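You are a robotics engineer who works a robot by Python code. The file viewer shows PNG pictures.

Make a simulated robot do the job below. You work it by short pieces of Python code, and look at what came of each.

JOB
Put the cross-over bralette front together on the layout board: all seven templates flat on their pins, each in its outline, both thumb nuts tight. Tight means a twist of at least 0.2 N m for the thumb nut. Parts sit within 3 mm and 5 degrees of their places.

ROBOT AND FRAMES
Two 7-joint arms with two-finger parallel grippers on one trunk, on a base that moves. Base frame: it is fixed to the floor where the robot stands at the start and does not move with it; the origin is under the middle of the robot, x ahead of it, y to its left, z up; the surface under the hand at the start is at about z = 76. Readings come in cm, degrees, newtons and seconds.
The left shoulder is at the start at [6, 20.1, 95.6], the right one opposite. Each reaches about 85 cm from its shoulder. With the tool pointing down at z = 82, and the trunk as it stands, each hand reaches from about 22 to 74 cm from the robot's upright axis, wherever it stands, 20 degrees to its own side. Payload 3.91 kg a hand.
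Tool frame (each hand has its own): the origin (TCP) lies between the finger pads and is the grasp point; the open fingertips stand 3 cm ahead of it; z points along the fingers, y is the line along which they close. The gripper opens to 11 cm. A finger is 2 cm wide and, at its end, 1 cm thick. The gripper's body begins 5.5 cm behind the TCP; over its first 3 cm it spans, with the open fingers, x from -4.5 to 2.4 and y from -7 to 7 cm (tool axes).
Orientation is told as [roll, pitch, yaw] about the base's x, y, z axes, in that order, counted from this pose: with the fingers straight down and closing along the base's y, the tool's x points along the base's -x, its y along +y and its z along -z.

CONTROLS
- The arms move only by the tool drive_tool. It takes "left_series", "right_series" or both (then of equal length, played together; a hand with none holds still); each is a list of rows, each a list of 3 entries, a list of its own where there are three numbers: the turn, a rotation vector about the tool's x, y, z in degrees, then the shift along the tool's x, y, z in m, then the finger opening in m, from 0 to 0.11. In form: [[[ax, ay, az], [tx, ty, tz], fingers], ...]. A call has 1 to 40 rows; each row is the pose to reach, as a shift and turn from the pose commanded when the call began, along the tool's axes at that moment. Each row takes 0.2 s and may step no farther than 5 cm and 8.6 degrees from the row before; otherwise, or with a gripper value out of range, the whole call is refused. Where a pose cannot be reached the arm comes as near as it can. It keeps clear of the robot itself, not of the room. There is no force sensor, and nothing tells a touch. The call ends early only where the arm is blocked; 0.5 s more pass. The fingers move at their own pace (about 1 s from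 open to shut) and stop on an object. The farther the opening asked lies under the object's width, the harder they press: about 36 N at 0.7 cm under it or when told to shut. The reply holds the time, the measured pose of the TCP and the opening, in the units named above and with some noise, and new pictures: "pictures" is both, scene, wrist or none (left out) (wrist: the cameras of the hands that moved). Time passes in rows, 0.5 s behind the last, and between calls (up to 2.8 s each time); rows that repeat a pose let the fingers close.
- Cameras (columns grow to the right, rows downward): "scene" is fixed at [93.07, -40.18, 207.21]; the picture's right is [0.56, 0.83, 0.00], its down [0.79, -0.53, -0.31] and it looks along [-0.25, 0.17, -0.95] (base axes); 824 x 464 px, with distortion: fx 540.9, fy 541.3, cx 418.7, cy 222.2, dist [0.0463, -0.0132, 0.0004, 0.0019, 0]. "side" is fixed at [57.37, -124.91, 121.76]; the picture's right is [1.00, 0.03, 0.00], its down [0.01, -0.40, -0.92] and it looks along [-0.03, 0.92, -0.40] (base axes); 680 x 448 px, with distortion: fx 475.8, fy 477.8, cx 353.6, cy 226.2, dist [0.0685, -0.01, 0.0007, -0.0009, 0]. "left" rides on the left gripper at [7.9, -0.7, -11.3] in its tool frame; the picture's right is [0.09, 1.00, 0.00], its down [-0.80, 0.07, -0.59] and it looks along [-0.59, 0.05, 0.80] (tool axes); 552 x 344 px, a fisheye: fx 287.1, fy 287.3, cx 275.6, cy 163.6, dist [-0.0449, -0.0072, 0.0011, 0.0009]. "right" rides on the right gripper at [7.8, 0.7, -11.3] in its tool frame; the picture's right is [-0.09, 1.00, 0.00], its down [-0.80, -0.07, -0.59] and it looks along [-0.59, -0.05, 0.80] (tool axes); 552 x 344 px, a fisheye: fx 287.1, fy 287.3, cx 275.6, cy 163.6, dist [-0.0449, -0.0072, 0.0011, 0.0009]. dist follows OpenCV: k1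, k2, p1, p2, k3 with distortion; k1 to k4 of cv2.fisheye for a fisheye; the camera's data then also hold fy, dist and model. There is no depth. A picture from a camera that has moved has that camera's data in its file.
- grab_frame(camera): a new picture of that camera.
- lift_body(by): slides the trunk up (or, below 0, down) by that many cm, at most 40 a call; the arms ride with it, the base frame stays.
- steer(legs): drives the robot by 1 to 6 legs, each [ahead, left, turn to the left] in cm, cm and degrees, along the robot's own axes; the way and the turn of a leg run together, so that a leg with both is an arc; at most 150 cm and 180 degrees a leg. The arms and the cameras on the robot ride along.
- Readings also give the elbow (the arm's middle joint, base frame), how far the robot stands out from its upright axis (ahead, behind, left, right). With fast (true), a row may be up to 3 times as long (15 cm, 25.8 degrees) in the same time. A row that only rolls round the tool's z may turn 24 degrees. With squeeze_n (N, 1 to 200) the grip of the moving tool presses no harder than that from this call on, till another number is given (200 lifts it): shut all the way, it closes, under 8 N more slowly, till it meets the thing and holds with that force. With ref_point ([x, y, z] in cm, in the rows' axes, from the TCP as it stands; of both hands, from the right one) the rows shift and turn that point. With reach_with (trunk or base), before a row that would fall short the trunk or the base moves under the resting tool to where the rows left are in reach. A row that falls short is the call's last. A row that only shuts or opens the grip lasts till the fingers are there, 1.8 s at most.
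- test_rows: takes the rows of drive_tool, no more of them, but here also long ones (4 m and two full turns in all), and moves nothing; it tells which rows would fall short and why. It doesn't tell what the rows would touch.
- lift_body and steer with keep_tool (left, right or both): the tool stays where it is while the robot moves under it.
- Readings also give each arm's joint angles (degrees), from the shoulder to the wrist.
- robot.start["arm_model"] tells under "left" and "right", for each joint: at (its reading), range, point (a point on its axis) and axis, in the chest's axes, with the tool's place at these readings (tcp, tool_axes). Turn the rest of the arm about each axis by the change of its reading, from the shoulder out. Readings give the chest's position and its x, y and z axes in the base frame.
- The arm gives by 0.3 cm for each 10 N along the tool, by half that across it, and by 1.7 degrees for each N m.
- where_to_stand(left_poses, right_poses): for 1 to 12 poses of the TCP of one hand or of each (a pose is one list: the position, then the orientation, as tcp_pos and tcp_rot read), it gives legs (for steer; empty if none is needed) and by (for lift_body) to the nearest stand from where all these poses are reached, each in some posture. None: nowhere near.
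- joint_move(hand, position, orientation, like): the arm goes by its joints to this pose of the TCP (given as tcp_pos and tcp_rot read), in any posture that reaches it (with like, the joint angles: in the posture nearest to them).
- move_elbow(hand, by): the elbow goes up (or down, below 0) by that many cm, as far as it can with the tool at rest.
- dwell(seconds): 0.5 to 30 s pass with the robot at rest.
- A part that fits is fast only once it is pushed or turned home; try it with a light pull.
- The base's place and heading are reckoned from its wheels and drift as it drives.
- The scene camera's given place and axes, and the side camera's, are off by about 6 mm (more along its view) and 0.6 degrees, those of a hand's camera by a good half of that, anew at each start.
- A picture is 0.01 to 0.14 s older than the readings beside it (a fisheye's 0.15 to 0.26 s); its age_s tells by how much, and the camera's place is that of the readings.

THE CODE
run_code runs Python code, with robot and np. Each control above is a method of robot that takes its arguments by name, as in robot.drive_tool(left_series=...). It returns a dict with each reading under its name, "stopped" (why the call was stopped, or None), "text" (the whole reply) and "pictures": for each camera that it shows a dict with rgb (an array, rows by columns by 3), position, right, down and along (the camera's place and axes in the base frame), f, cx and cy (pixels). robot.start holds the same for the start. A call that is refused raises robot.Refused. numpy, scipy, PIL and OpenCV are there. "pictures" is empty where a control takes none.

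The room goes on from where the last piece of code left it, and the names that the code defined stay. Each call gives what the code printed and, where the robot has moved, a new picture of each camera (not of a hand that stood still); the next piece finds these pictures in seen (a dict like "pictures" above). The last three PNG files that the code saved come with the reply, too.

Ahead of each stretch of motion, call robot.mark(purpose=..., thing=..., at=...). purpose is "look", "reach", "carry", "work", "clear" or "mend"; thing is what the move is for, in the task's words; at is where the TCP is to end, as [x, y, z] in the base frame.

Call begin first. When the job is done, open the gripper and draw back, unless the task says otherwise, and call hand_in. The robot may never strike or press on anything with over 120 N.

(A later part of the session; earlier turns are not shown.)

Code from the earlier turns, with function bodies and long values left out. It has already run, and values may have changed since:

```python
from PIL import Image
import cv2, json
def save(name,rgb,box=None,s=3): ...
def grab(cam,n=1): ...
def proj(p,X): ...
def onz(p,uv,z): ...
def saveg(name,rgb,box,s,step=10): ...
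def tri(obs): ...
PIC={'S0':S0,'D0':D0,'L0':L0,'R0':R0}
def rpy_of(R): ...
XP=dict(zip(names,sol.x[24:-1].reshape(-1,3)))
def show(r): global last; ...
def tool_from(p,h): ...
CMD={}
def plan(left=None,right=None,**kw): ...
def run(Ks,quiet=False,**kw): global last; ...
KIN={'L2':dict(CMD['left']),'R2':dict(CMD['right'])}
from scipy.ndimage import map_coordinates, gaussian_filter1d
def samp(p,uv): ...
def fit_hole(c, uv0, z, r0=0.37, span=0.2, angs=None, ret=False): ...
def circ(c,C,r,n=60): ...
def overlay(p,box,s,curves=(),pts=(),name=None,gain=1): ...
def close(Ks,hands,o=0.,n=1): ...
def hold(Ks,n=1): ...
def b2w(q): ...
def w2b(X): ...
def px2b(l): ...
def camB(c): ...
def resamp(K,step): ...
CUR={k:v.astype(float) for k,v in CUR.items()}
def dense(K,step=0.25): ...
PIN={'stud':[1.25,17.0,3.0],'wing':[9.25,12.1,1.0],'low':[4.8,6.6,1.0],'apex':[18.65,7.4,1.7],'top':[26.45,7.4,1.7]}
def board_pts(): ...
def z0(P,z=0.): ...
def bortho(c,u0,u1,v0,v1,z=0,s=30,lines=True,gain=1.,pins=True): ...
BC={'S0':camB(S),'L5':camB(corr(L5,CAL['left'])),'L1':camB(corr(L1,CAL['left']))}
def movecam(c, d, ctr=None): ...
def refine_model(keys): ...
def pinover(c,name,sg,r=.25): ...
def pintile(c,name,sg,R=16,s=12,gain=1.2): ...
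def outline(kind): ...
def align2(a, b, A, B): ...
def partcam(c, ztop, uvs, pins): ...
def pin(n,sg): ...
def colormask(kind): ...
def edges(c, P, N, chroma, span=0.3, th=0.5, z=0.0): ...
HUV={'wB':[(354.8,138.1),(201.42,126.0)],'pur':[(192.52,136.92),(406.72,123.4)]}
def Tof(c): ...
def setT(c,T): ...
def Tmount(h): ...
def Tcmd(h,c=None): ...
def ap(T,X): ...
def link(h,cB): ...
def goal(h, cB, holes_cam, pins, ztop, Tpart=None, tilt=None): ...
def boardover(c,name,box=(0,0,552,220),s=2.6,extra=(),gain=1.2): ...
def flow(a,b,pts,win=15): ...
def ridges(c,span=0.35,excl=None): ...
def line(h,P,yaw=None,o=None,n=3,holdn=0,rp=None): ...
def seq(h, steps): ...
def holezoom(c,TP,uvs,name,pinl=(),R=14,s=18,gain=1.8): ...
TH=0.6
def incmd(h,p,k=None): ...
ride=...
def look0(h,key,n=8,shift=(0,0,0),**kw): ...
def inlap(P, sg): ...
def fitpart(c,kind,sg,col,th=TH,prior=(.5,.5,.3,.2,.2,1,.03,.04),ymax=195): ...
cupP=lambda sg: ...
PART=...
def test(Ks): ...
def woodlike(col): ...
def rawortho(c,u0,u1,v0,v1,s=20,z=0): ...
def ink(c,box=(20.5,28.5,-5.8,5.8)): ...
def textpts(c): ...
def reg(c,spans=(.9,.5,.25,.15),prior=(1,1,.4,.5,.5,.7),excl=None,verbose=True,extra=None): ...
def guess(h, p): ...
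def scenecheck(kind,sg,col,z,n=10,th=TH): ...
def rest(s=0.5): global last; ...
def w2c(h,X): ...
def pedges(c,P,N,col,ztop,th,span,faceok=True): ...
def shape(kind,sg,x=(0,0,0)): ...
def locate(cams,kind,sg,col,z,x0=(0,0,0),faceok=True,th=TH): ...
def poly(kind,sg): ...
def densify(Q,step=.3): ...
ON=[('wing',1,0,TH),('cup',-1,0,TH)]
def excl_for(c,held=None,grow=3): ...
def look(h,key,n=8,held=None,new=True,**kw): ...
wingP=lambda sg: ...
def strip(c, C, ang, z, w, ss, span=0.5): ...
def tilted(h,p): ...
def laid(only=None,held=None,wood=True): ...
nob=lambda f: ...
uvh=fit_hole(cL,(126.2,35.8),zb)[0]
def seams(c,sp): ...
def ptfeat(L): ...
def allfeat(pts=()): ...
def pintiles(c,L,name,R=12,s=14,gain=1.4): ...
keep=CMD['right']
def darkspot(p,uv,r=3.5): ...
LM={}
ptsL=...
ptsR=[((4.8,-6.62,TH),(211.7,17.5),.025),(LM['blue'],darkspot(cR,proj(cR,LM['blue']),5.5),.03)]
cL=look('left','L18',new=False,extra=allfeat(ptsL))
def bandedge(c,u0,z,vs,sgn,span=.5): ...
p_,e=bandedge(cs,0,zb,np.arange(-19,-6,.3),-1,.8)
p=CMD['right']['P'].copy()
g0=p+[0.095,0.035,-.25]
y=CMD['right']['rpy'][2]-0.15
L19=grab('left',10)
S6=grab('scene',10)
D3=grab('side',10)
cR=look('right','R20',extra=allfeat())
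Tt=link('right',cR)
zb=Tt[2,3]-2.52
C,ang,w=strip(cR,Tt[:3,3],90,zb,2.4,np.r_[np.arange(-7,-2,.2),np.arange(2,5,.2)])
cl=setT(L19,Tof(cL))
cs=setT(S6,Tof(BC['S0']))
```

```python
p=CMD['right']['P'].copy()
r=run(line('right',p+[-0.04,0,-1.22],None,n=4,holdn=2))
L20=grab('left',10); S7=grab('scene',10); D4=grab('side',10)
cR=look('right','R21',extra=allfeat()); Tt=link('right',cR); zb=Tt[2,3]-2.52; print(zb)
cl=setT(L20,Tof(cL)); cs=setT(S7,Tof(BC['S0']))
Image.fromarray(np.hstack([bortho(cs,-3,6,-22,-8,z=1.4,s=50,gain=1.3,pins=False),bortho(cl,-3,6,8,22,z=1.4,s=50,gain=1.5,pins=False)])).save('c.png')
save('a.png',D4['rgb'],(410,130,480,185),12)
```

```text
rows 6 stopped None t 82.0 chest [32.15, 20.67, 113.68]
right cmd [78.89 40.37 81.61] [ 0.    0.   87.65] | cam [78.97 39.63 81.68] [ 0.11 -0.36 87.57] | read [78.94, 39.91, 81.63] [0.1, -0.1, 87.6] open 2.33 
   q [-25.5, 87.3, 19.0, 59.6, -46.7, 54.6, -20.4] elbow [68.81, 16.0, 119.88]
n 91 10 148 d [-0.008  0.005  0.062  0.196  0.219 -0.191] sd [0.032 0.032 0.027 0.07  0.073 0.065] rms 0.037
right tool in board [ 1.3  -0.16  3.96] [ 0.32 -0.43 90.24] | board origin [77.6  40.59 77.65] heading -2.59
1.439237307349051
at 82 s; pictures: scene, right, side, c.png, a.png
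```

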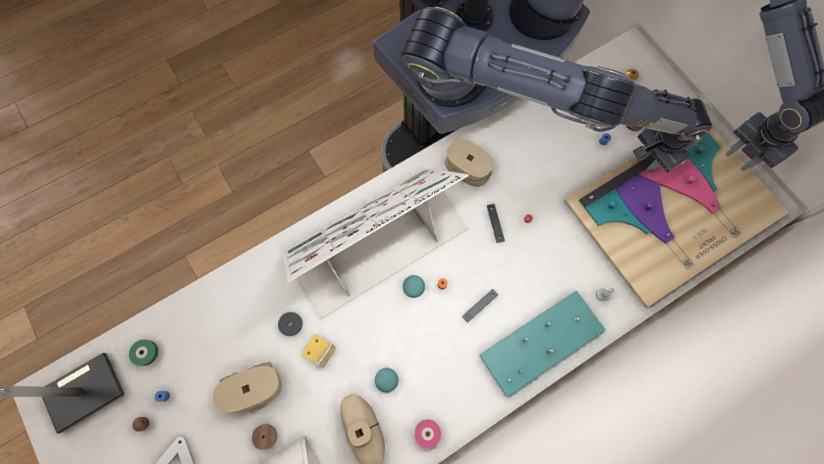

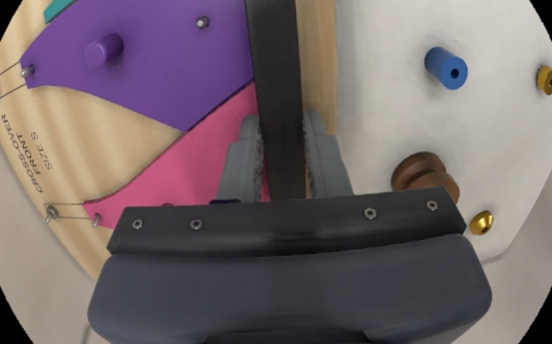

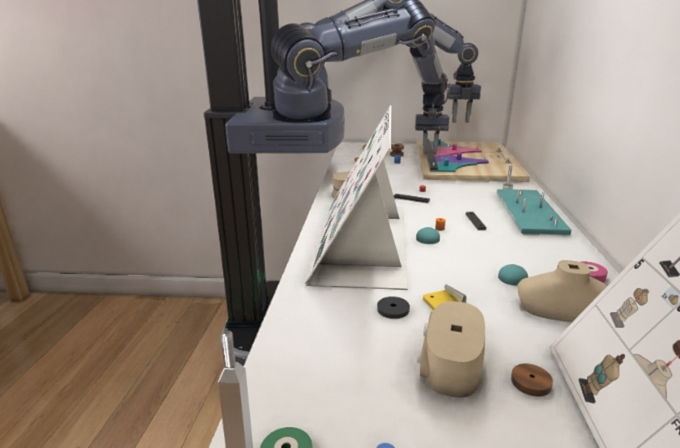

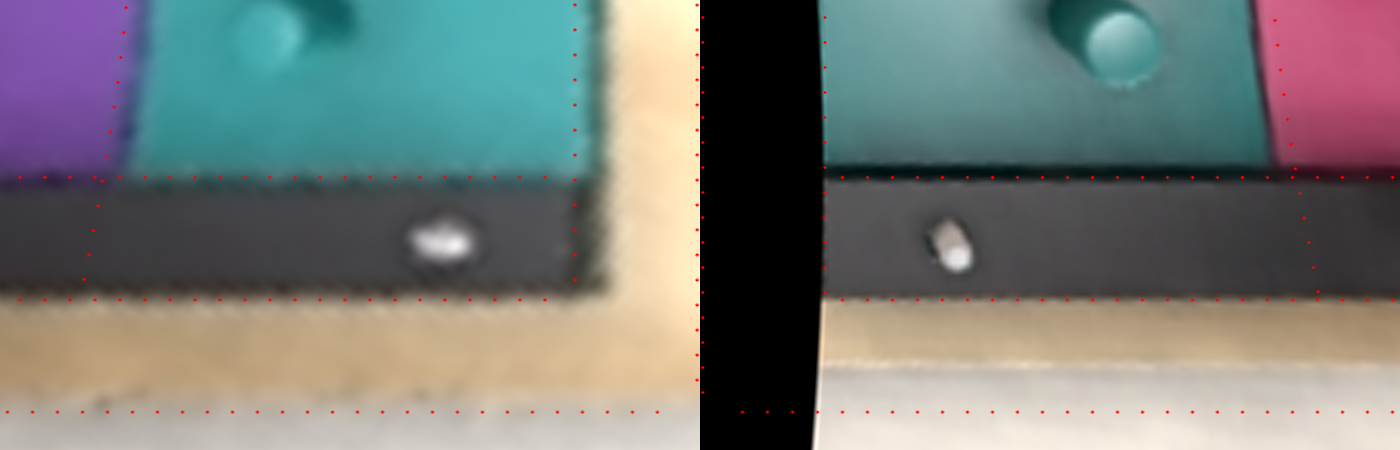

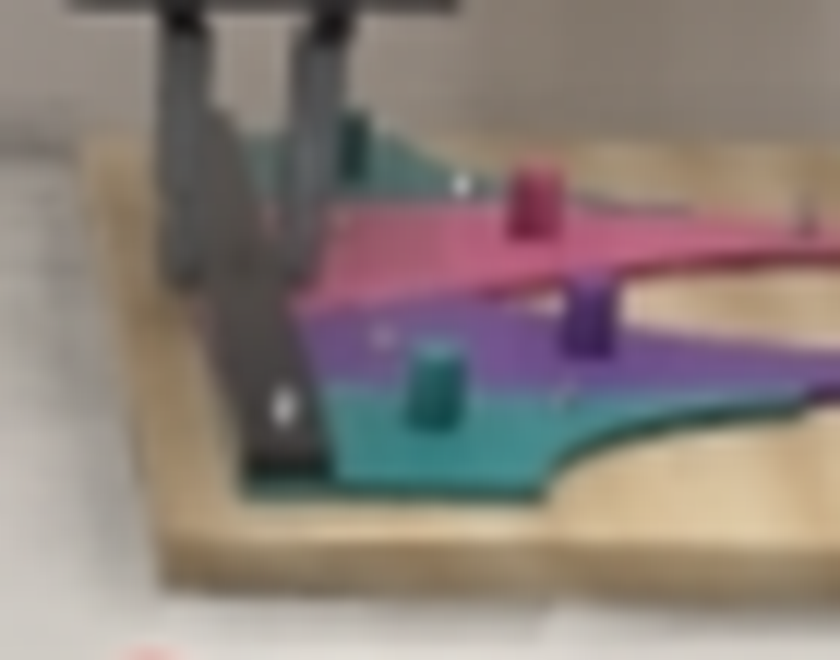

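```python
keep=CMD['left']; CMD['left']=KIN['L16']; link('left',BC['L16']); CMD['left']=keep
keep=CMD['right']; CMD['right']=KIN['R14']; link('right',BC['R14']); CMD['right']=keep
p=CMD['right']['P'].copy()
robot.mark(purpose='clear',thing='band template',at=[float(v) for v in p+[0,0,4]])
r=run({'right':np.r_[p,CMD['right']['rpy'],4.0][None]})
ON.append(('band',1,TH,1.4))
s2=w2c('right',[84.1,-15.55,84.5]); s2[2]=84.3; s1=w2c('left',[69.85,-0.03,84.5]); s1[2]=84.3; print(s1,s2)
KR=plan(right=[(p+[0,-.3,4],87.8,4),((81,15,89),91,4),((84,-9,88),95,4),(s2,96,4)])['right']
KL=plan(left=[((80,32,91),-55,3.8),((71,6,89),-26,4),(s1,-21,4)])['left']; print(len(KR),len(KL))
d=6; n=max(len(KR),len(KL)+d)
KL=np.vstack([np.r_[CMD['left']['P'],CMD['left']['rpy'],CMD['left']['o']][None].repeat(n-len(KL),0),KL]); KR=np.vstack([KR,KR[-1:].repeat(n-len(KR),0)])
Ks=hold({'left':KL,'right':KR},2)
robot.mark(purpose='reach',thing='the two strap templates',at=[float(s2[0]),float(s2[1]),79.1])
if test(Ks):
    r=run(Ks)
    L21=grab('left',10); R22=grab('right',10); PIC.update(L21=L21,R22=R22); KIN.update(L21=dict(CMD['left']),R22=dict(CMD['right']))
    Image.fromarray(np.hstack([saveg(None,L21['rgb'],(210,0,350,210),5,10),saveg(None,R22['rgb'],(210,0,350,210),5,10)])).save('a.png')
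```

```text
left tool in board [10.51  6.58  5.32] [ -0.62  -0.   -87.18] | board origin [77.7  40.52 77.84] heading -2.37
right tool in board [  5.56 -14.07   7.11] [  0.22   0.11 121.58] | board origin [77.53 40.38 77.7 ] heading -2.13
rows 1 stopped None t 82.8 chest [32.13, 20.68, 113.67]
right cmd [78.89 40.37 81.61] [ 0.    0.   87.65] | cam [78.75 39.58 81.61] [ 0.26 -0.19 87.67] | read [78.83, 39.79, 81.74] [0.2, 0.0, 87.6] open 3.97 
   q [-25.5, 87.2, 19.0, 59.8, -46.7, 54.6, -20.3] elbow [68.75, 16.33, 120.29]
[69.74401794  0.87326653 84.3       ] [ 84.07494741 -14.72711606  84.3       ]
18 18
test: every row is in reach
rows 26 stopped None t 88.9 chest [32.23, 20.28, 113.48]
left cmd [69.74  0.87 84.3 ] [  0.   0. -21.] | cam [69.97  0.1  84.5 ] [ -0.23   0.29 -21.3 ] | read [69.81, 0.15, 84.48] [-0.2, 0.4, -21.2] open 3.86 
   q [-50.5, 81.7, 0.9, 70.5, -18.6, 45.3, 40.7] elbow [59.41, 19.76, 127.1]
right cmd [ 84.07 -14.73  84.3 ] [ 0.  0. 96.] | cam [ 83.94 -15.52  84.23] [ 0.   -0.19 95.7 ] | read [84.02, -15.25, 84.1] [0.0, -0.2, 95.7] open 4.0 
   q [38.4, 53.2, 19.3, 85.1, -50.2, 45.1, -82.2] elbow [62.12, -20.58, 126.78]
at 89 s; pictures: scene, right, left, side, a.png
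```

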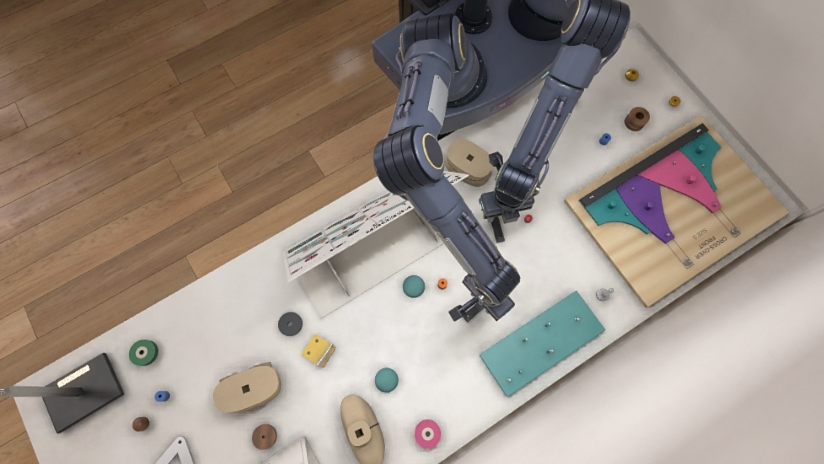

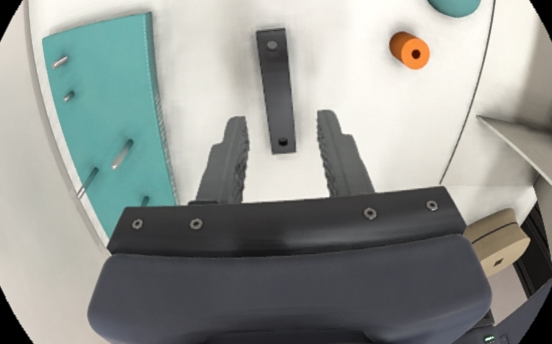

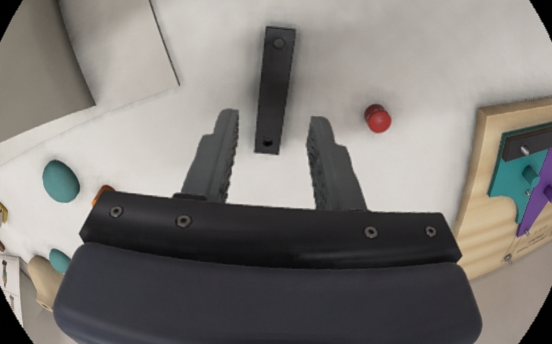

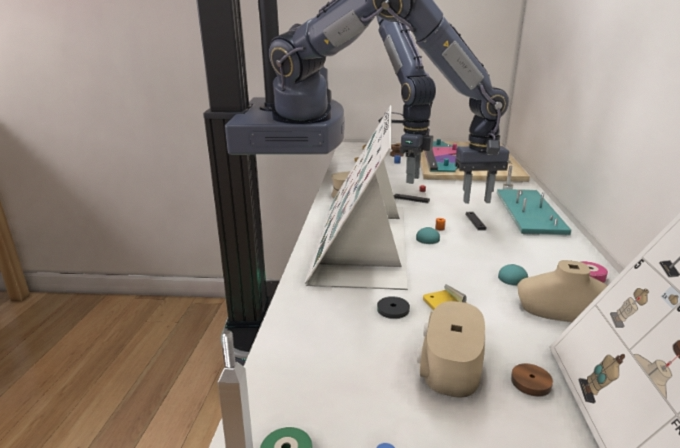

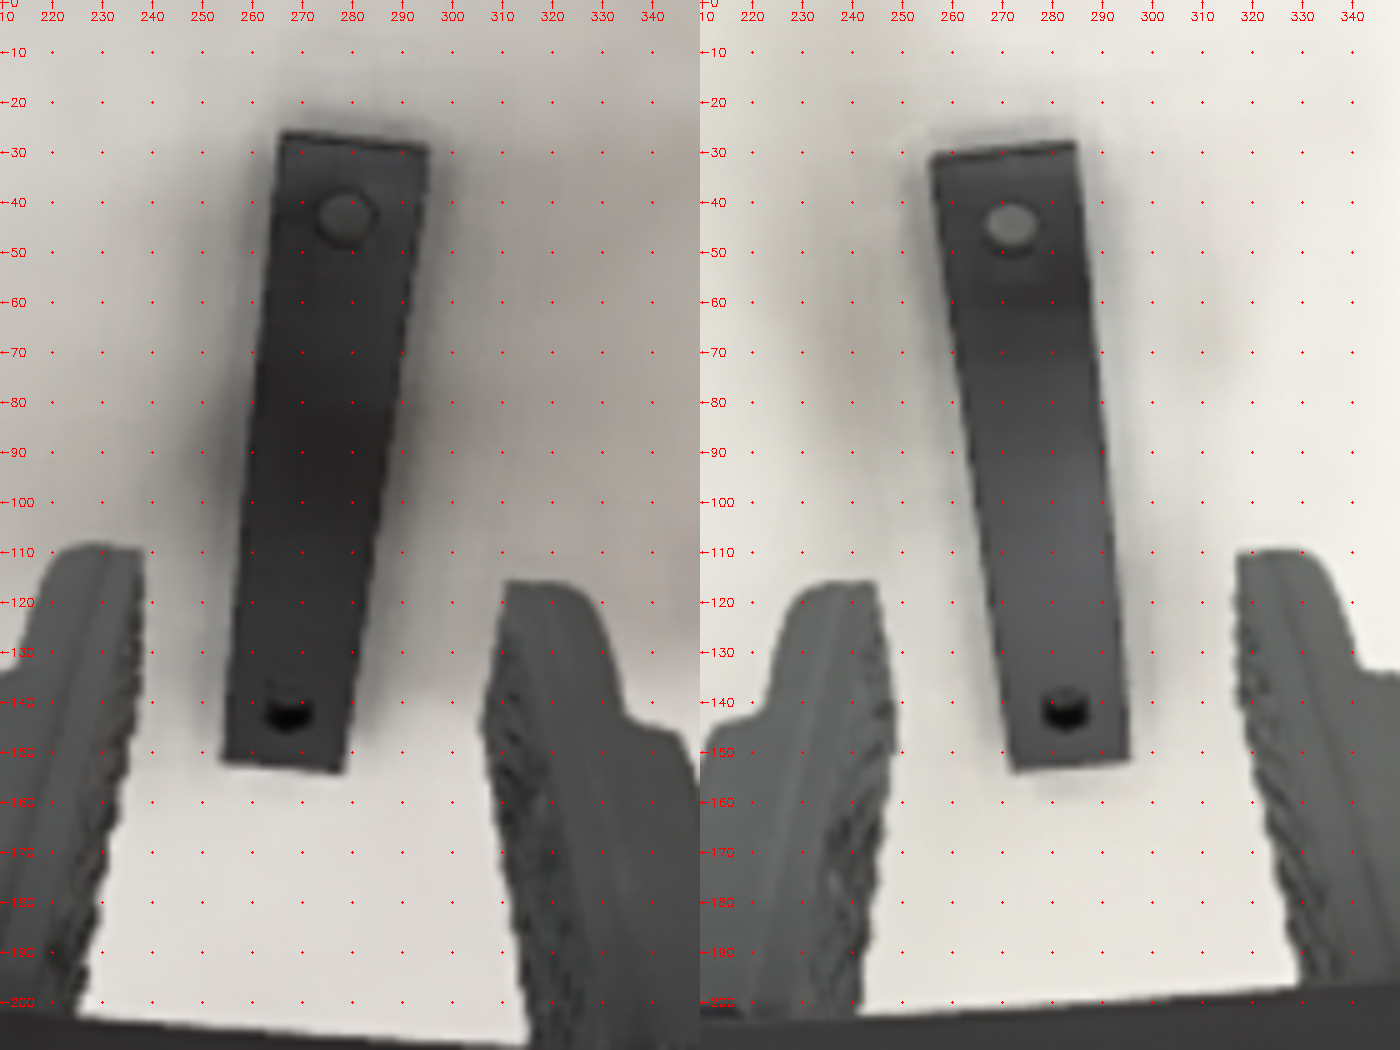

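```python
def ends(c,C,ang,z,L=10.,th=.8):
    d=np.array([np.cos(np.radians(ang)),np.sin(np.radians(ang))]); n=np.array([-d[1],d[0]]); t=np.linspace(-1,1,81)*.5; out=[]
    for sg in (-1,1):
        face=(c['position'][:2]-(C+sg*d*L/2))@(sg*d)>0; zz=z-th if face else z
        Q=C+sg*d*(L/2+t[None,:,None])+n*np.linspace(-.55,.55,7)[:,None,None]; g=samp(c,proj(c,z0(Q,zz))).mean((0,2))
        dg=np.maximum(np.gradient(gaussian_filter1d(g,1)),0); k=np.argmax(dg); lo,hi=max(k-7,0),min(k+8,81); w=np.maximum(dg[lo:hi]-.4*dg[k],0); out.append(sg*(L/2+w@t[lo:hi]/w.sum()))
    return C+d*np.mean(out),out[1]-out[0]
def strapfit(c,C,ang,z,ss):
    C,ang,w=strip(c,C,ang,z,2.0,ss); C,L=ends(c,C,ang,z); print('  z',round(z,2),'centre',C.round(3),'length',round(L,3)); return C,ang,w,L
for h,k,hs in (('left','L21',((278.8,43.5),(267.2,141.8))),('right','R22',((272,45.3),(282.7,141.3)))):
    c=tilted(h,PIC[k])
    for z in (76.7,):
        C,ang,w,L=strapfit(c,CMD[h]['P'],CMD[h]['rpy'][2],z,np.arange(-4.6,4.7,.2))
        X=np.array([fit_hole(c,uv,z)[1] for uv in hs]); print('  holes',X.round(3).tolist(),np.linalg.norm(X[0]-X[1]).round(3),X.mean(0).round(3),'z by length',c['position'][2]-(c['position'][2]-z)*10/L)
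    print(CMD[h])
```

```text
strip n 25 centre [69.702  0.766] angle -21.807 width 1.976 rms 0.0186
  z 76.7 centre [69.54   0.832] length 9.857
  holes [[65.991, 2.328, 76.7], [73.111, -0.595, 76.7]] 7.697 [69.551  0.866 76.7  ] z by length 76.42650126167254
{'P': array([69.74401794,  0.87326653, 84.3       ]), 'rpy': array([  0.,   0., -21.]), 'o': np.float64(4.0)}
strip n 94 centre [ 84.214 -14.712] angle 96.856 width 1.991 rms 0.0159
  z 76.7 centre [ 84.202 -14.608] length 9.928
  holes [[84.666, -18.549, 76.7], [83.744, -10.826, 76.7]] 7.778 [ 84.205 -14.687  76.7  ] z by length 76.56182787395399
{'P': array([ 84.07494741, -14.72711606,  84.3       ]), 'rpy': array([ 0.,  0., 96.]), 'o': np.float64(4.0)}
at 89 s; pictures: none, as the robot has not moved
```

```python
gl=np.array([69.63,0.8,78.92]); gr=np.array([84.19,-14.62,79.08])
r=run(close(hold(plan(left=[(gl,-21.8,3.4)],right=[(gr,96.85,3.4)],vmax=2.5)),('left','right'))); rest()
L22=grab('left',10); R23=grab('right',10); PIC.update(L22=L22,R23=R23); KIN.update(L22=dict(CMD['left']),R23=dict(CMD['right']))
Image.fromarray(np.hstack([saveg(None,L22['rgb'],(210,0,350,210),5,10),saveg(None,R23['rgb'],(210,0,350,210),5,10)])).save('a.png')
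TILT={h:(np.array(rpy_of(tool_from(p,h)[1]))[:2]+np.array(last[h+'_tcp_rot'])[:2])/2 for h,p in (('left',L22),('right',R23))}; print(TILT)
```

```text
rows 8 stopped None t 91.3 chest [32.19, 20.31, 113.48]
left cmd [69.63  0.8  78.92] [  0.    0.  -21.8] | cam [69.77  0.17 79.06] [ -0.06   0.07 -21.6 ] | read [69.7, 0.15, 79.04] [-0.2, 0.1, -21.6] open 1.91 
   q [-49.8, 88.8, 0.0, 67.0, -19.2, 41.4, 40.4] elbow [60.04, 18.66, 123.3]
right cmd [ 84.19 -14.62  79.08] [ 0.    0.   96.85] | cam [ 83.92 -15.35  79.  ] [ 0.07 -0.07 96.84] | read [84.06, -15.23, 78.99] [0.0, -0.2, 96.8] open 1.88 
   q [38.2, 60.0, 16.6, 81.8, -52.7, 41.0, -82.2] elbow [64.09, -20.2, 123.29]
{'left': array([-0.12728525,  0.0899819 ]), 'right': array([ 0.03577872, -0.13474738])}
at 92 s; pictures: scene, right, left, side, a.png
```

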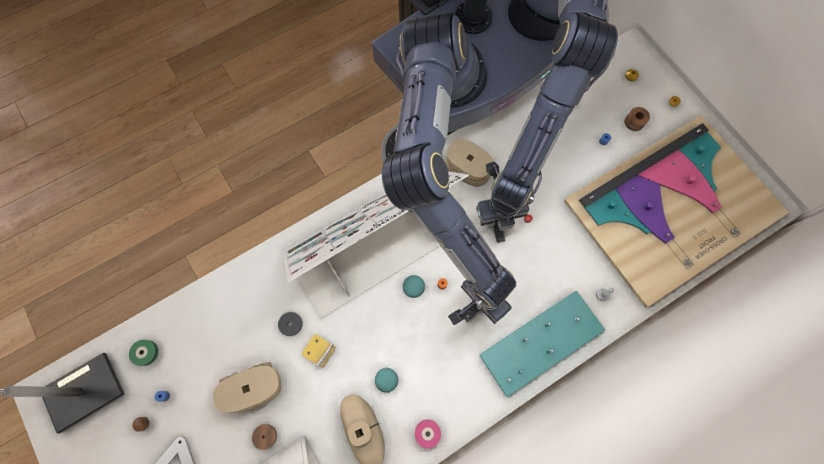

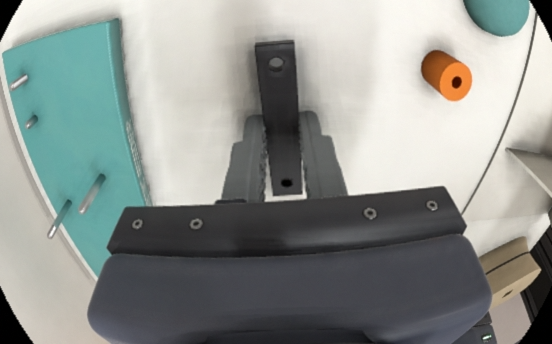

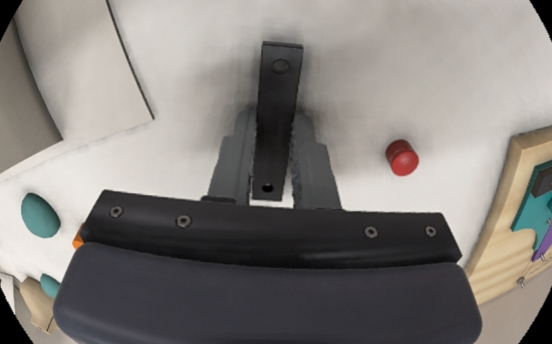

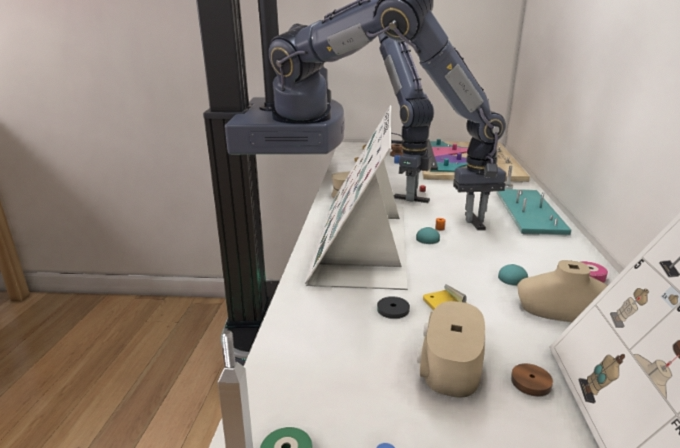

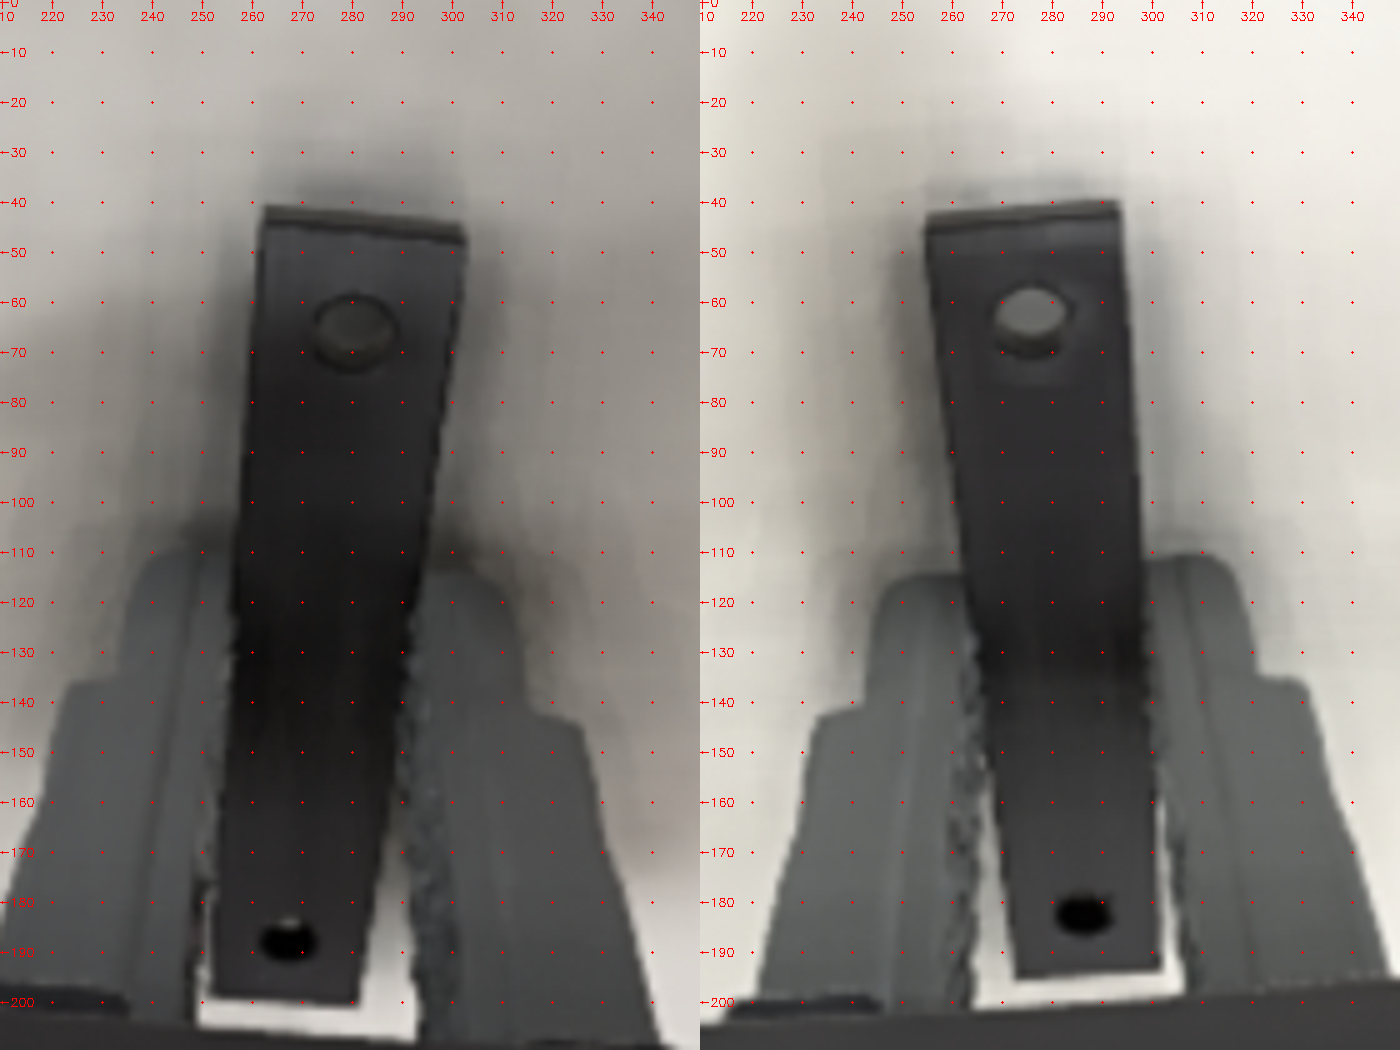

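```python
for h,k,hs in (('left','L22',((280.3,66),(267.3,187.5))),('right','R23',((276,64),(286.3,182.5)))):
    c=tilted(h,PIC[k]); z=CMD[h]['P'][2]-2.45
    for i in range(2):
        f=[fit_hole(c,uv,z,span=.15) for uv in hs]; X=np.array([q[1] for q in f]); d=np.linalg.norm(X[0]-X[1])
        C,ang,w=strip(c,X.mean(0),CMD[h]['rpy'][2],z,2.0,np.r_[np.arange(-4.7,-2.4,.1),np.arange(3.2,4.7,.1)]); C,L=ends(c,C,ang,z)
        print(h,'z',round(z,3),X.round(3).tolist(),[round(q[2],3) for q in f],'spacing',d.round(3),'mid',X.mean(0)[:2].round(3),'outline mid',C.round(3),'L',round(L,3))
        z=c['position'][2]-(c['position'][2]-z)*(7.82/d+10/L)/2
    dv=np.array([np.cos(np.radians(ang)),np.sin(np.radians(ang))]); Cm=(C+X.mean(0)[:2])/2; Cm=C+dv*((Cm-C)@dv)
    Xh=np.array([[*(Cm-3.91*dv),X[0,2]],[*(Cm+3.91*dv),X[0,2]]]); HUV['s'+h]=[tuple(u) for u in proj(c,Xh)]; sg=1 if h=='left' else -1
    q,_=partcam(c,X[0,2],HUV['s'+h],(pin('apex',sg),pin('top',sg))); PART['s'+h]=(Tof(q),ap(np.linalg.inv(Tof(c)),Xh)); print(HUV['s'+h],ap(Tmount(h),PART['s'+h][1]))
pl,pr=CMD['left']['P'].copy(),CMD['right']['P'].copy()
Ks=plan(left=[(pl+[.3,.5,4],-21.5,0),((79,17,88.5),-14,0),((94,39.5,88),-5.2,0)],right=[(pr+[0,0,4],95,0),((84,-3,89),50,0),((84.5,14.3,90),-5.2,0)],wmax=8.2)
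robot.mark(purpose='carry',thing='the two strap templates',at=[100.7,46,81.6])
if test(Ks):
    r=run(Ks)
    if not r['stopped']:
        b0=np.array(r['robot x, y, heading']); r=robot.steer(legs=[[6.7,0.4,2.8]]); show(r); b1=np.array(r['robot x, y, heading']); ride(b0,b1); rest(1.0); print(CMD)
```

```text
strip n 8 centre [66.741 -7.327] angle -22.207 width 19.296 rms 0.0204
left z 76.47 [[65.96, 2.276, 76.47], [73.24, -0.645, 76.47]] [np.float64(0.434), np.float64(0.356)] spacing 7.845 mid [69.6    0.815] outline mid [66.808 -7.354] L 10.745
strip n 14 centre [69.314  0.882] angle -23.075 width 2.145 rms 0.0149
left z 76.966 [[65.815, 2.311, 76.966], [72.832, -0.505, 76.966]] [np.float64(0.418), np.float64(0.343)] spacing 7.561 mid [69.323  0.903] outline mid [69.324  0.878] L 9.666
[(np.float64(281.91718148696543), np.float64(63.865420849040234)), (np.float64(265.4556765018482), np.float64(189.22070617296865))] [[ 4.22446132  0.04996945  1.96094175]
 [-3.59359416 -0.12400491  1.9490501 ]]
strip n 38 centre [ 84.112 -14.678] angle 97.014 width 2.017 rms 0.0119
right z 76.63 [[84.575, -18.523, 76.63], [83.667, -10.83, 76.63]] [np.float64(0.378), np.float64(0.341)] spacing 7.746 mid [ 84.121 -14.677] outline mid [ 84.116 -14.71 ] L 9.913
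strip n 38 centre [ 84.107 -14.604] angle 97.045 width 2.039 rms 0.012
right z 76.502 [[84.574, -18.485, 76.502], [83.658, -10.722, 76.502]] [np.float64(0.382), np.float64(0.344)] spacing 7.817 mid [ 84.116 -14.603] outline mid [ 84.111 -14.637] L 10.005
[(np.float64(275.3454787893618), np.float64(64.36567760726598)), (np.float64(286.61658933350327), np.float64(182.5903070259136))] [[ 3.90718158  0.06571601  2.56932759]
 [-3.91275162  0.09228479  2.58773502]]
test: every row is in reach
rows 17 stopped None t 96.4 chest [32.29, 20.59, 113.58]
left cmd [94.  39.5 88. ] [ 0.   0.  -5.2] | cam [94.11 38.79 87.98] [-0.13  0.1  -5.15] | read [94.07, 38.72, 87.94] [-0.2, 0.2, -5.3] open 1.91 
   q [-5.7, 70.4, -3.3, 55.3, -19.9, 57.7, 6.4] elbow [68.15, 44.57, 125.19]
right cmd [84.5 14.3 90. ] [ 0.   0.  -5.2] | cam [84.49 13.52 89.78] [-0.05  0.13 -5.4 ] | read [84.4, 13.62, 89.71] [0.1, 0.2, -5.4] open 1.88 
   q [-11.0, 55.8, -1.7, 88.1, -27.3, 43.1, 40.9] elbow [67.03, 1.47, 133.33]
stopped None | time 97.7 | left_tcp_pos [99.83, 42.7, 87.89] | left_tcp_rot [0.0, 0.4, -2.4] | left_opening 1.91 | left_joint angles [-5.9, 70.5, -3.4, 55.1, -20.0, 58.0, 6.5] | left_elbow [73.31, 46.79, 125.24] | right_tcp_pos [91.53, 17.24, 89.65] | right_tcp_rot [0.0, 0.4, -2.7] | right_opening 1.88 | right_joint angles [-10.9, 55.8, -1.6, 88.0, -27.3, 43.3, 40.7] | right_elbow [74.36, 4.09, 133.25] | robot x, y, heading [38.54, 21.7, 7.2] | chest position [39.0, 21.5, 113.59] | stands out [68.4, 28.7, 28.7, 28.7] | 
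{'left': {'P': array([99.57049723, 43.9245474 , 88.        ]), 'rpy': array([ 0. ,  0. , -2.2]), 'o': np.float64(0.0)}, 'right': {'P': array([91.40238275, 18.26189154, 90.        ]), 'rpy': array([ 0. ,  0. , -2.2]), 'o': np.float64(0.0)}}
at 99 s; pictures: scene, right, left, side
```

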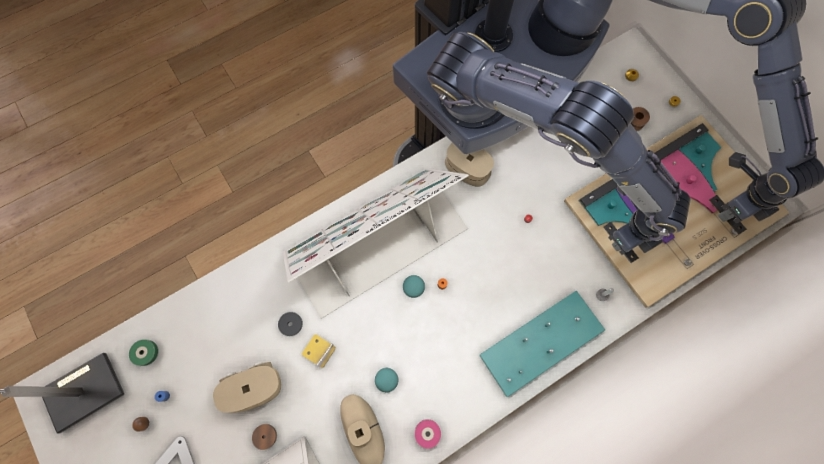

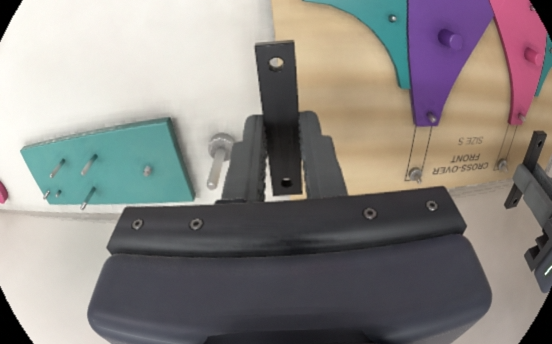

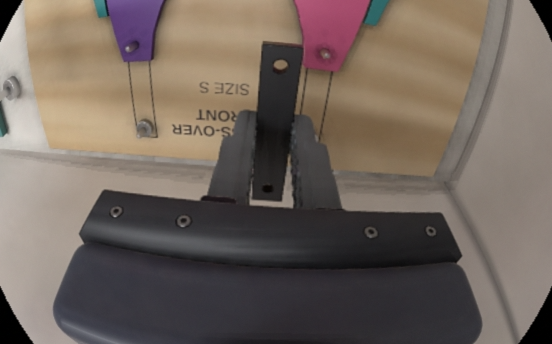

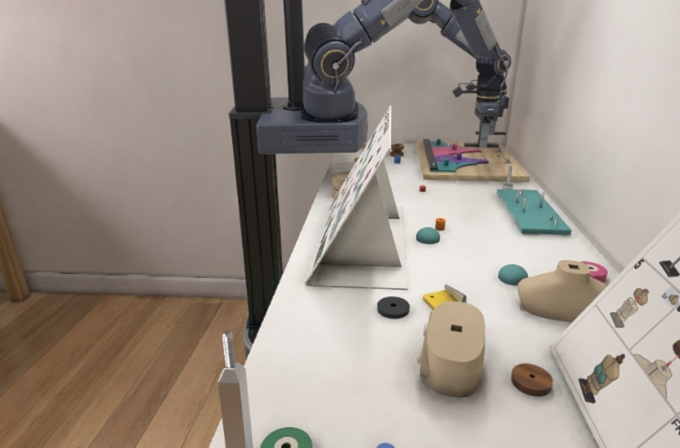

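```python
cl=look0('left','L23',n=10,extra=allfeat()); cr=look0('right','R24',n=10,extra=allfeat())
def refit_strap(h,pnew,kgrasp,hs,z0_):
    k=dict(KIN[kgrasp]); k['rpy']=np.r_[TILT[h],k['rpy'][2]]; c=setT(pnew,Tcmd(h,k)@Tmount(h)); z=z0_
    for i in range(2):
        f=[fit_hole(c,uv,z,span=.15) for uv in hs]; X=np.array([q[1] for q in f]); d=np.linalg.norm(X[0]-X[1])
        C,ang,w=strip(c,X.mean(0),k['rpy'][2],z,2.0,np.r_[np.arange(-4.7,-2.4,.1),np.arange(3.2,4.7,.1)],span=.3); C,L=ends(c,C,ang,z)
        print(h,'z',round(z,3),X.round(3).tolist(),[round(float(q[2]),3) for q in f],'spacing',d.round(3),'mid',X.mean(0)[:2].round(3),'outline mid',C.round(3),'L',round(L,3))
        zz=z; z=c['position'][2]-(c['position'][2]-z)*(7.82/d+10/L)/2
    dv=np.array([np.cos(np.radians(ang)),np.sin(np.radians(ang))]); Cm=(C+X.mean(0)[:2])/2; Cm=C+dv*((Cm-C)@dv)
    Xh=np.array([[*(Cm-3.91*dv),zz],[*(Cm+3.91*dv),zz]]); HUV['s'+h]=[tuple(u) for u in proj(c,Xh)]; sg=1 if h=='left' else -1
    q,_=partcam(c,zz,HUV['s'+h],(pin('apex',sg),pin('top',sg))); PART['s'+h]=(Tof(q),ap(np.linalg.inv(Tof(c)),Xh)); print(np.round(HUV['s'+h],2),ap(Tmount(h),PART['s'+h][1]))
refit_strap('left',PIC['L23'],'L22',((280.3,66),(267.3,187.5)),76.48)
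print(np.round(HUV['sright'],2),[fit_hole(setT(cr,PART['sright'][0]),uv,0,span=.15)[0].round(2) for uv in HUV['sright']])
boardover(cl,'a.png',extra=[(np.array([e[5:7],e[5:7]+.3]),(255,255,0)) for e in cl['E']],gain=1.4)
Image.fromarray(np.vstack([pintiles(cl,[('apex',1),('apex',-1),('top',-1),('top',-1)],None),pintiles(cr,[('apex',-1),('top',-1),('apex',1),('top',1)],None,gain=1.1),
  np.hstack([pintiles(BC[k],[('top',s)],None,gain=g) for k,s,g in (('L7',1,1.4),('L16',1,1.4),('R10',-1,1),('R15',-1,1.1))])])).save('b.png')
```

```text
n 221 6 87 d [ 0.281 -0.18  -0.089 -0.08   0.136  0.069] sd [0.041 0.024 0.016 0.049 0.107 0.056] rms 0.059
left tool in board [22.02  3.96 10.08] [-0.02  0.3   0.16] | board origin [77.41 40.87 77.92] heading -2.36
n 86 11 238 d [-0.223 -0.032  0.18  -0.197 -0.219 -0.452] sd [0.037 0.023 0.068 0.086 0.069 0.046] rms 0.04
right tool in board [ 14.22 -21.96  12.27] [-0.16 -0.1  -0.52] | board origin [77.84 40.63 77.73] heading -1.68
strip n 59 centre [69.634  0.8  ] angle -21.821 width 2.009 rms 0.0131
left z 76.48 [[65.981, 2.241, 76.48], [73.278, -0.662, 76.48]] [0.375, 0.339] spacing 7.854 mid [69.63   0.789] outline mid [69.597  0.814] L 10.013
strip n 59 centre [69.612  0.805] angle -21.842 width 2.003 rms 0.0133
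left z 76.518 [[65.969, 2.243, 76.518], [73.247, -0.651, 76.518]] [0.374, 0.338] spacing 7.832 mid [69.608  0.796] outline mid [69.575  0.82 ] L 9.985
[[280.25  66.59]
 [267.29 188.01]] [[ 3.94467999  0.00630453  2.40803226]
 [-3.87530825  0.00052262  2.39576393]]
[[275.35  64.37]
 [286.62 182.59]] [array([275.49,  64.49]), array([286.11, 182.56])]
at 99 s; pictures: a.png, b.png
```

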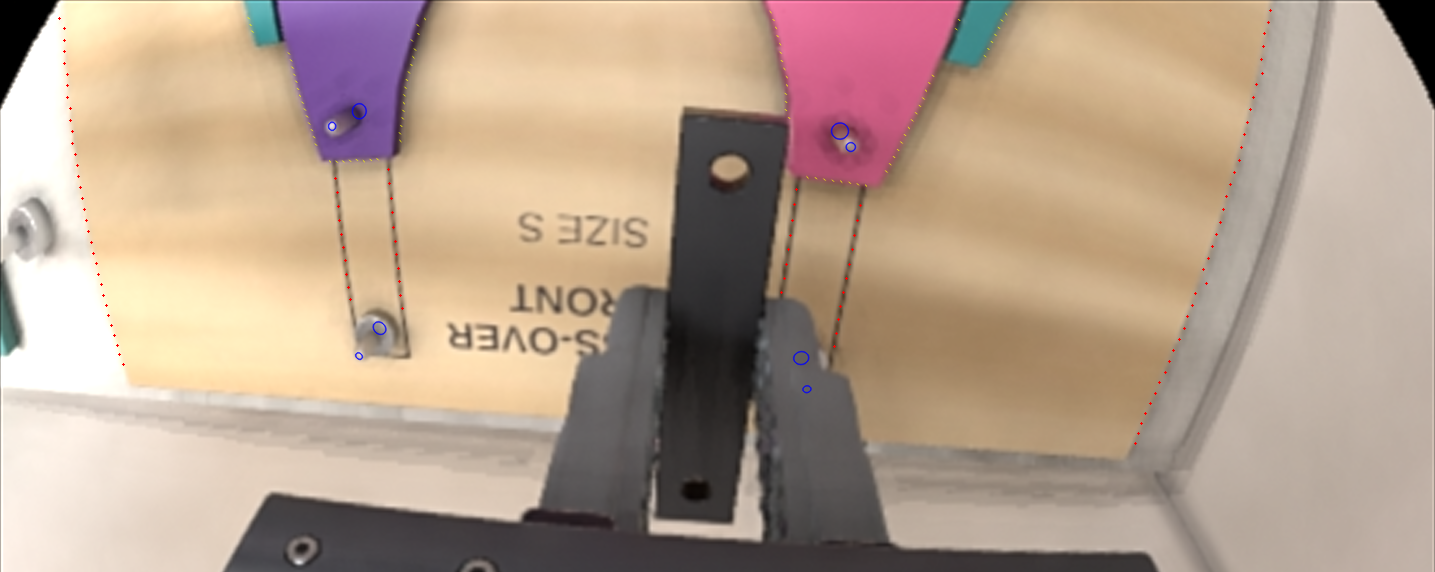

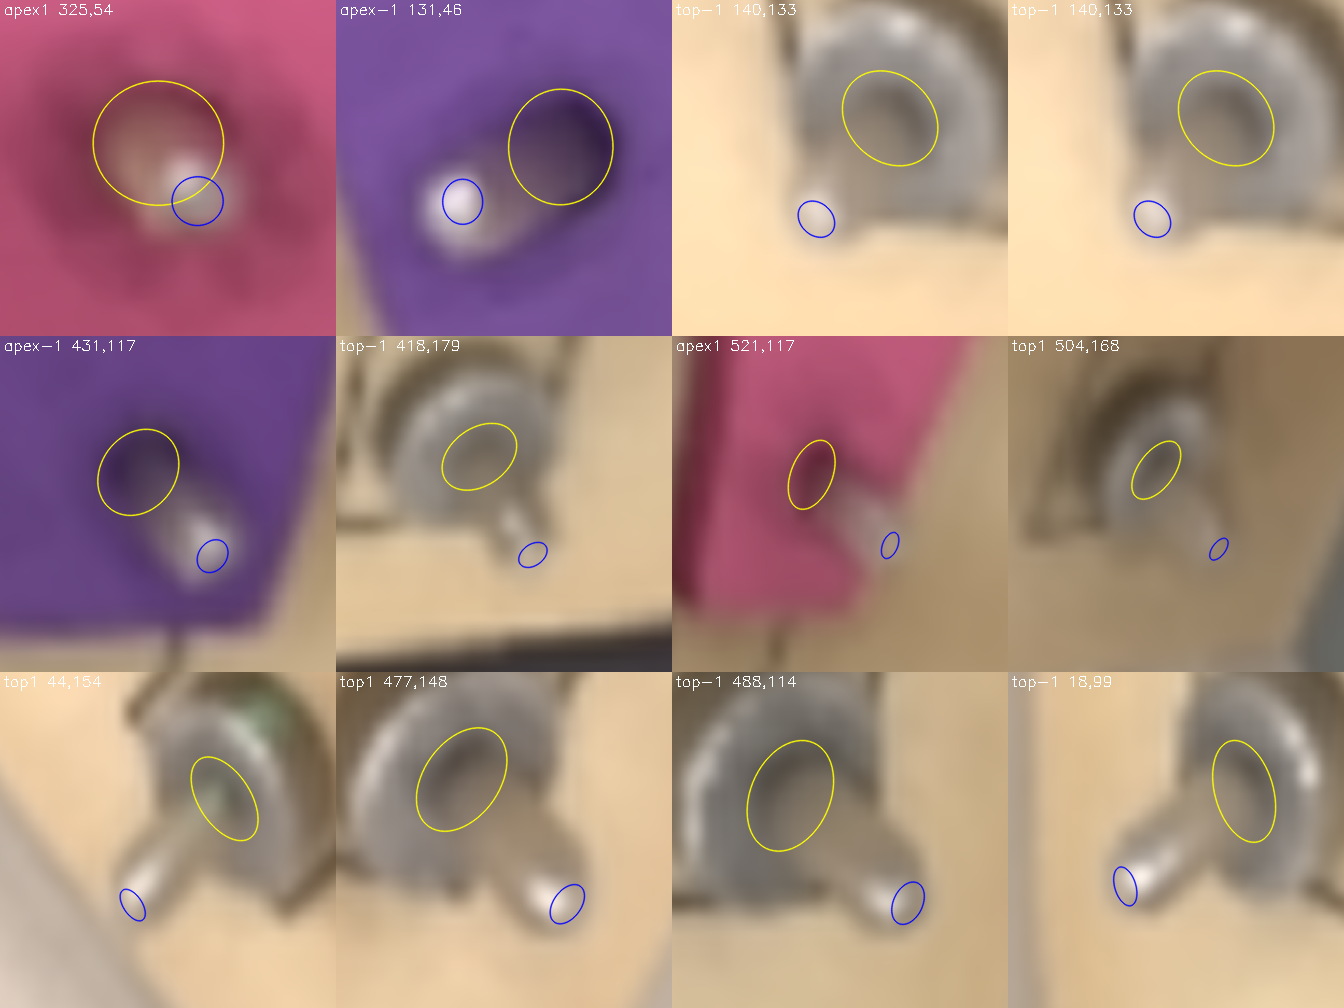

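```python
def resid(c):
    P,N,ID=board_pts(); M=c['M']; i=M[:,0].astype(int); e=((onz(c,M[:,1:3],0)[:,:2]-P[i])*N[i]).sum(1); nm=np.array([ID[j][0]+str(ID[j][2]) for j in i])
    print({k:(round(float(np.median(e[nm==k])),3),int((nm==k).sum())) for k in np.unique(nm)})
resid(cl)
CUR['edge'][:,1]=22.02
cl=look('left','L23',new=False,extra=allfeat()); resid(cl)
TP,HC=PART['sleft']; strapP=lambda sg:(pin('apex',sg),pin('top',sg)); pins=strapP(1)
G,yaw=goal('left',cl,HC,pins,3.2,TP); print(G,yaw)
Ks=hold(plan(left=[((G[0]-.1,G[1]-.4,G[2]+1.3),yaw,0),(G,yaw,0)],vmax=2.5),2)
robot.mark(purpose='carry',thing='left strap template',at=[float(v) for v in G-[0,0,1.8]])
if test(Ks):
    r=run(Ks)
    c=look('left','L24',n=10,held=('strap',1,TP,.8),extra=allfeat()); resid(c)
    G,yaw=goal('left',c,HC,pins,3.2,TP); print(G-CMD['left']['P'],yaw-CMD['left']['rpy'][2])
    boardover(c,'a.png',extra=[(np.array([e[5:7],e[5:7]+.3]),(255,255,0)) for e in c['E']],gain=1.4)
    holezoom(c,TP,HUV['sleft'],'b.png',[('apex',1),('top',1)],gain=2.2,R=16,s=16)
```

```text
{np.str_('edge-1'): (-0.102, 66), np.str_('edge1'): (-0.034, 75), np.str_('sin-1'): (0.014, 21), np.str_('sin1'): (0.013, 16), np.str_('sout-1'): (0.04, 21), np.str_('sout1'): (-0.002, 22)}
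n 222 7 87 d [ 0.03  -0.035  0.053  0.052  0.145  0.024] sd [0.041 0.026 0.016 0.052 0.104 0.057] rms 0.085
{np.str_('edge-1'): (-0.182, 66), np.str_('edge1'): (-0.058, 75), np.str_('sin-1'): (0.024, 22), np.str_('sin1'): (0.016, 16), np.str_('sout-1'): (0.049, 21), np.str_('sout1'): (0.003, 22)}
left tool in board [22.02  3.94 10.11] [0.08 0.38 0.18] | board origin [77.41 40.9  77.89] heading -2.38
holes [[18.058, 3.936, 7.73], [25.878, 3.955, 7.691]] off [[-0.522, -3.414], [-0.522, -3.395]] ratio 1.0 turn -0.14
part normal [ 0.29 -0.21]
[100.23337334  47.30432617  83.48934116] -2.3370715104247126
test: every row is in reach
rows 8 stopped None t 100.4 chest [38.93, 21.52, 113.52]
left cmd [100.23  47.3   83.49] [ 0.    0.   -2.34] | cam [100.51  46.1   83.3 ] [-0.09  0.18 -2.38] | read [100.4, 46.22, 83.38] [0.0, 0.3, -2.4] open 1.91 
   q [-1.2, 75.9, -3.6, 49.8, -20.1, 56.2, 2.5] elbow [74.29, 48.01, 121.7]
n 117 10 75 d [-0.013 -0.11  -0.061  0.322  0.108  0.114] sd [0.036 0.021 0.013 0.048 0.089 0.069] rms 0.035
{np.str_('edge-1'): (-0.433, 5), np.str_('edge1'): (-0.014, 70), np.str_('sin-1'): (0.007, 21), np.str_('sout-1'): (0.022, 21)}
left tool in board [22.51  7.31  5.53] [0.28 0.35 0.16] | board origin [77.43 40.98 77.96] heading -2.5
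holes [[18.546, 7.32, 3.145], [26.366, 7.336, 3.11]] off [[-0.034, -0.03], [-0.034, -0.014]] ratio 1.0 turn -0.12
part normal [ 0.26 -0.41]
[0.03472024 0.02062685 0.07275648] -0.1157068271789532
at 100 s; pictures: scene, left, side, a.png, b.png
```

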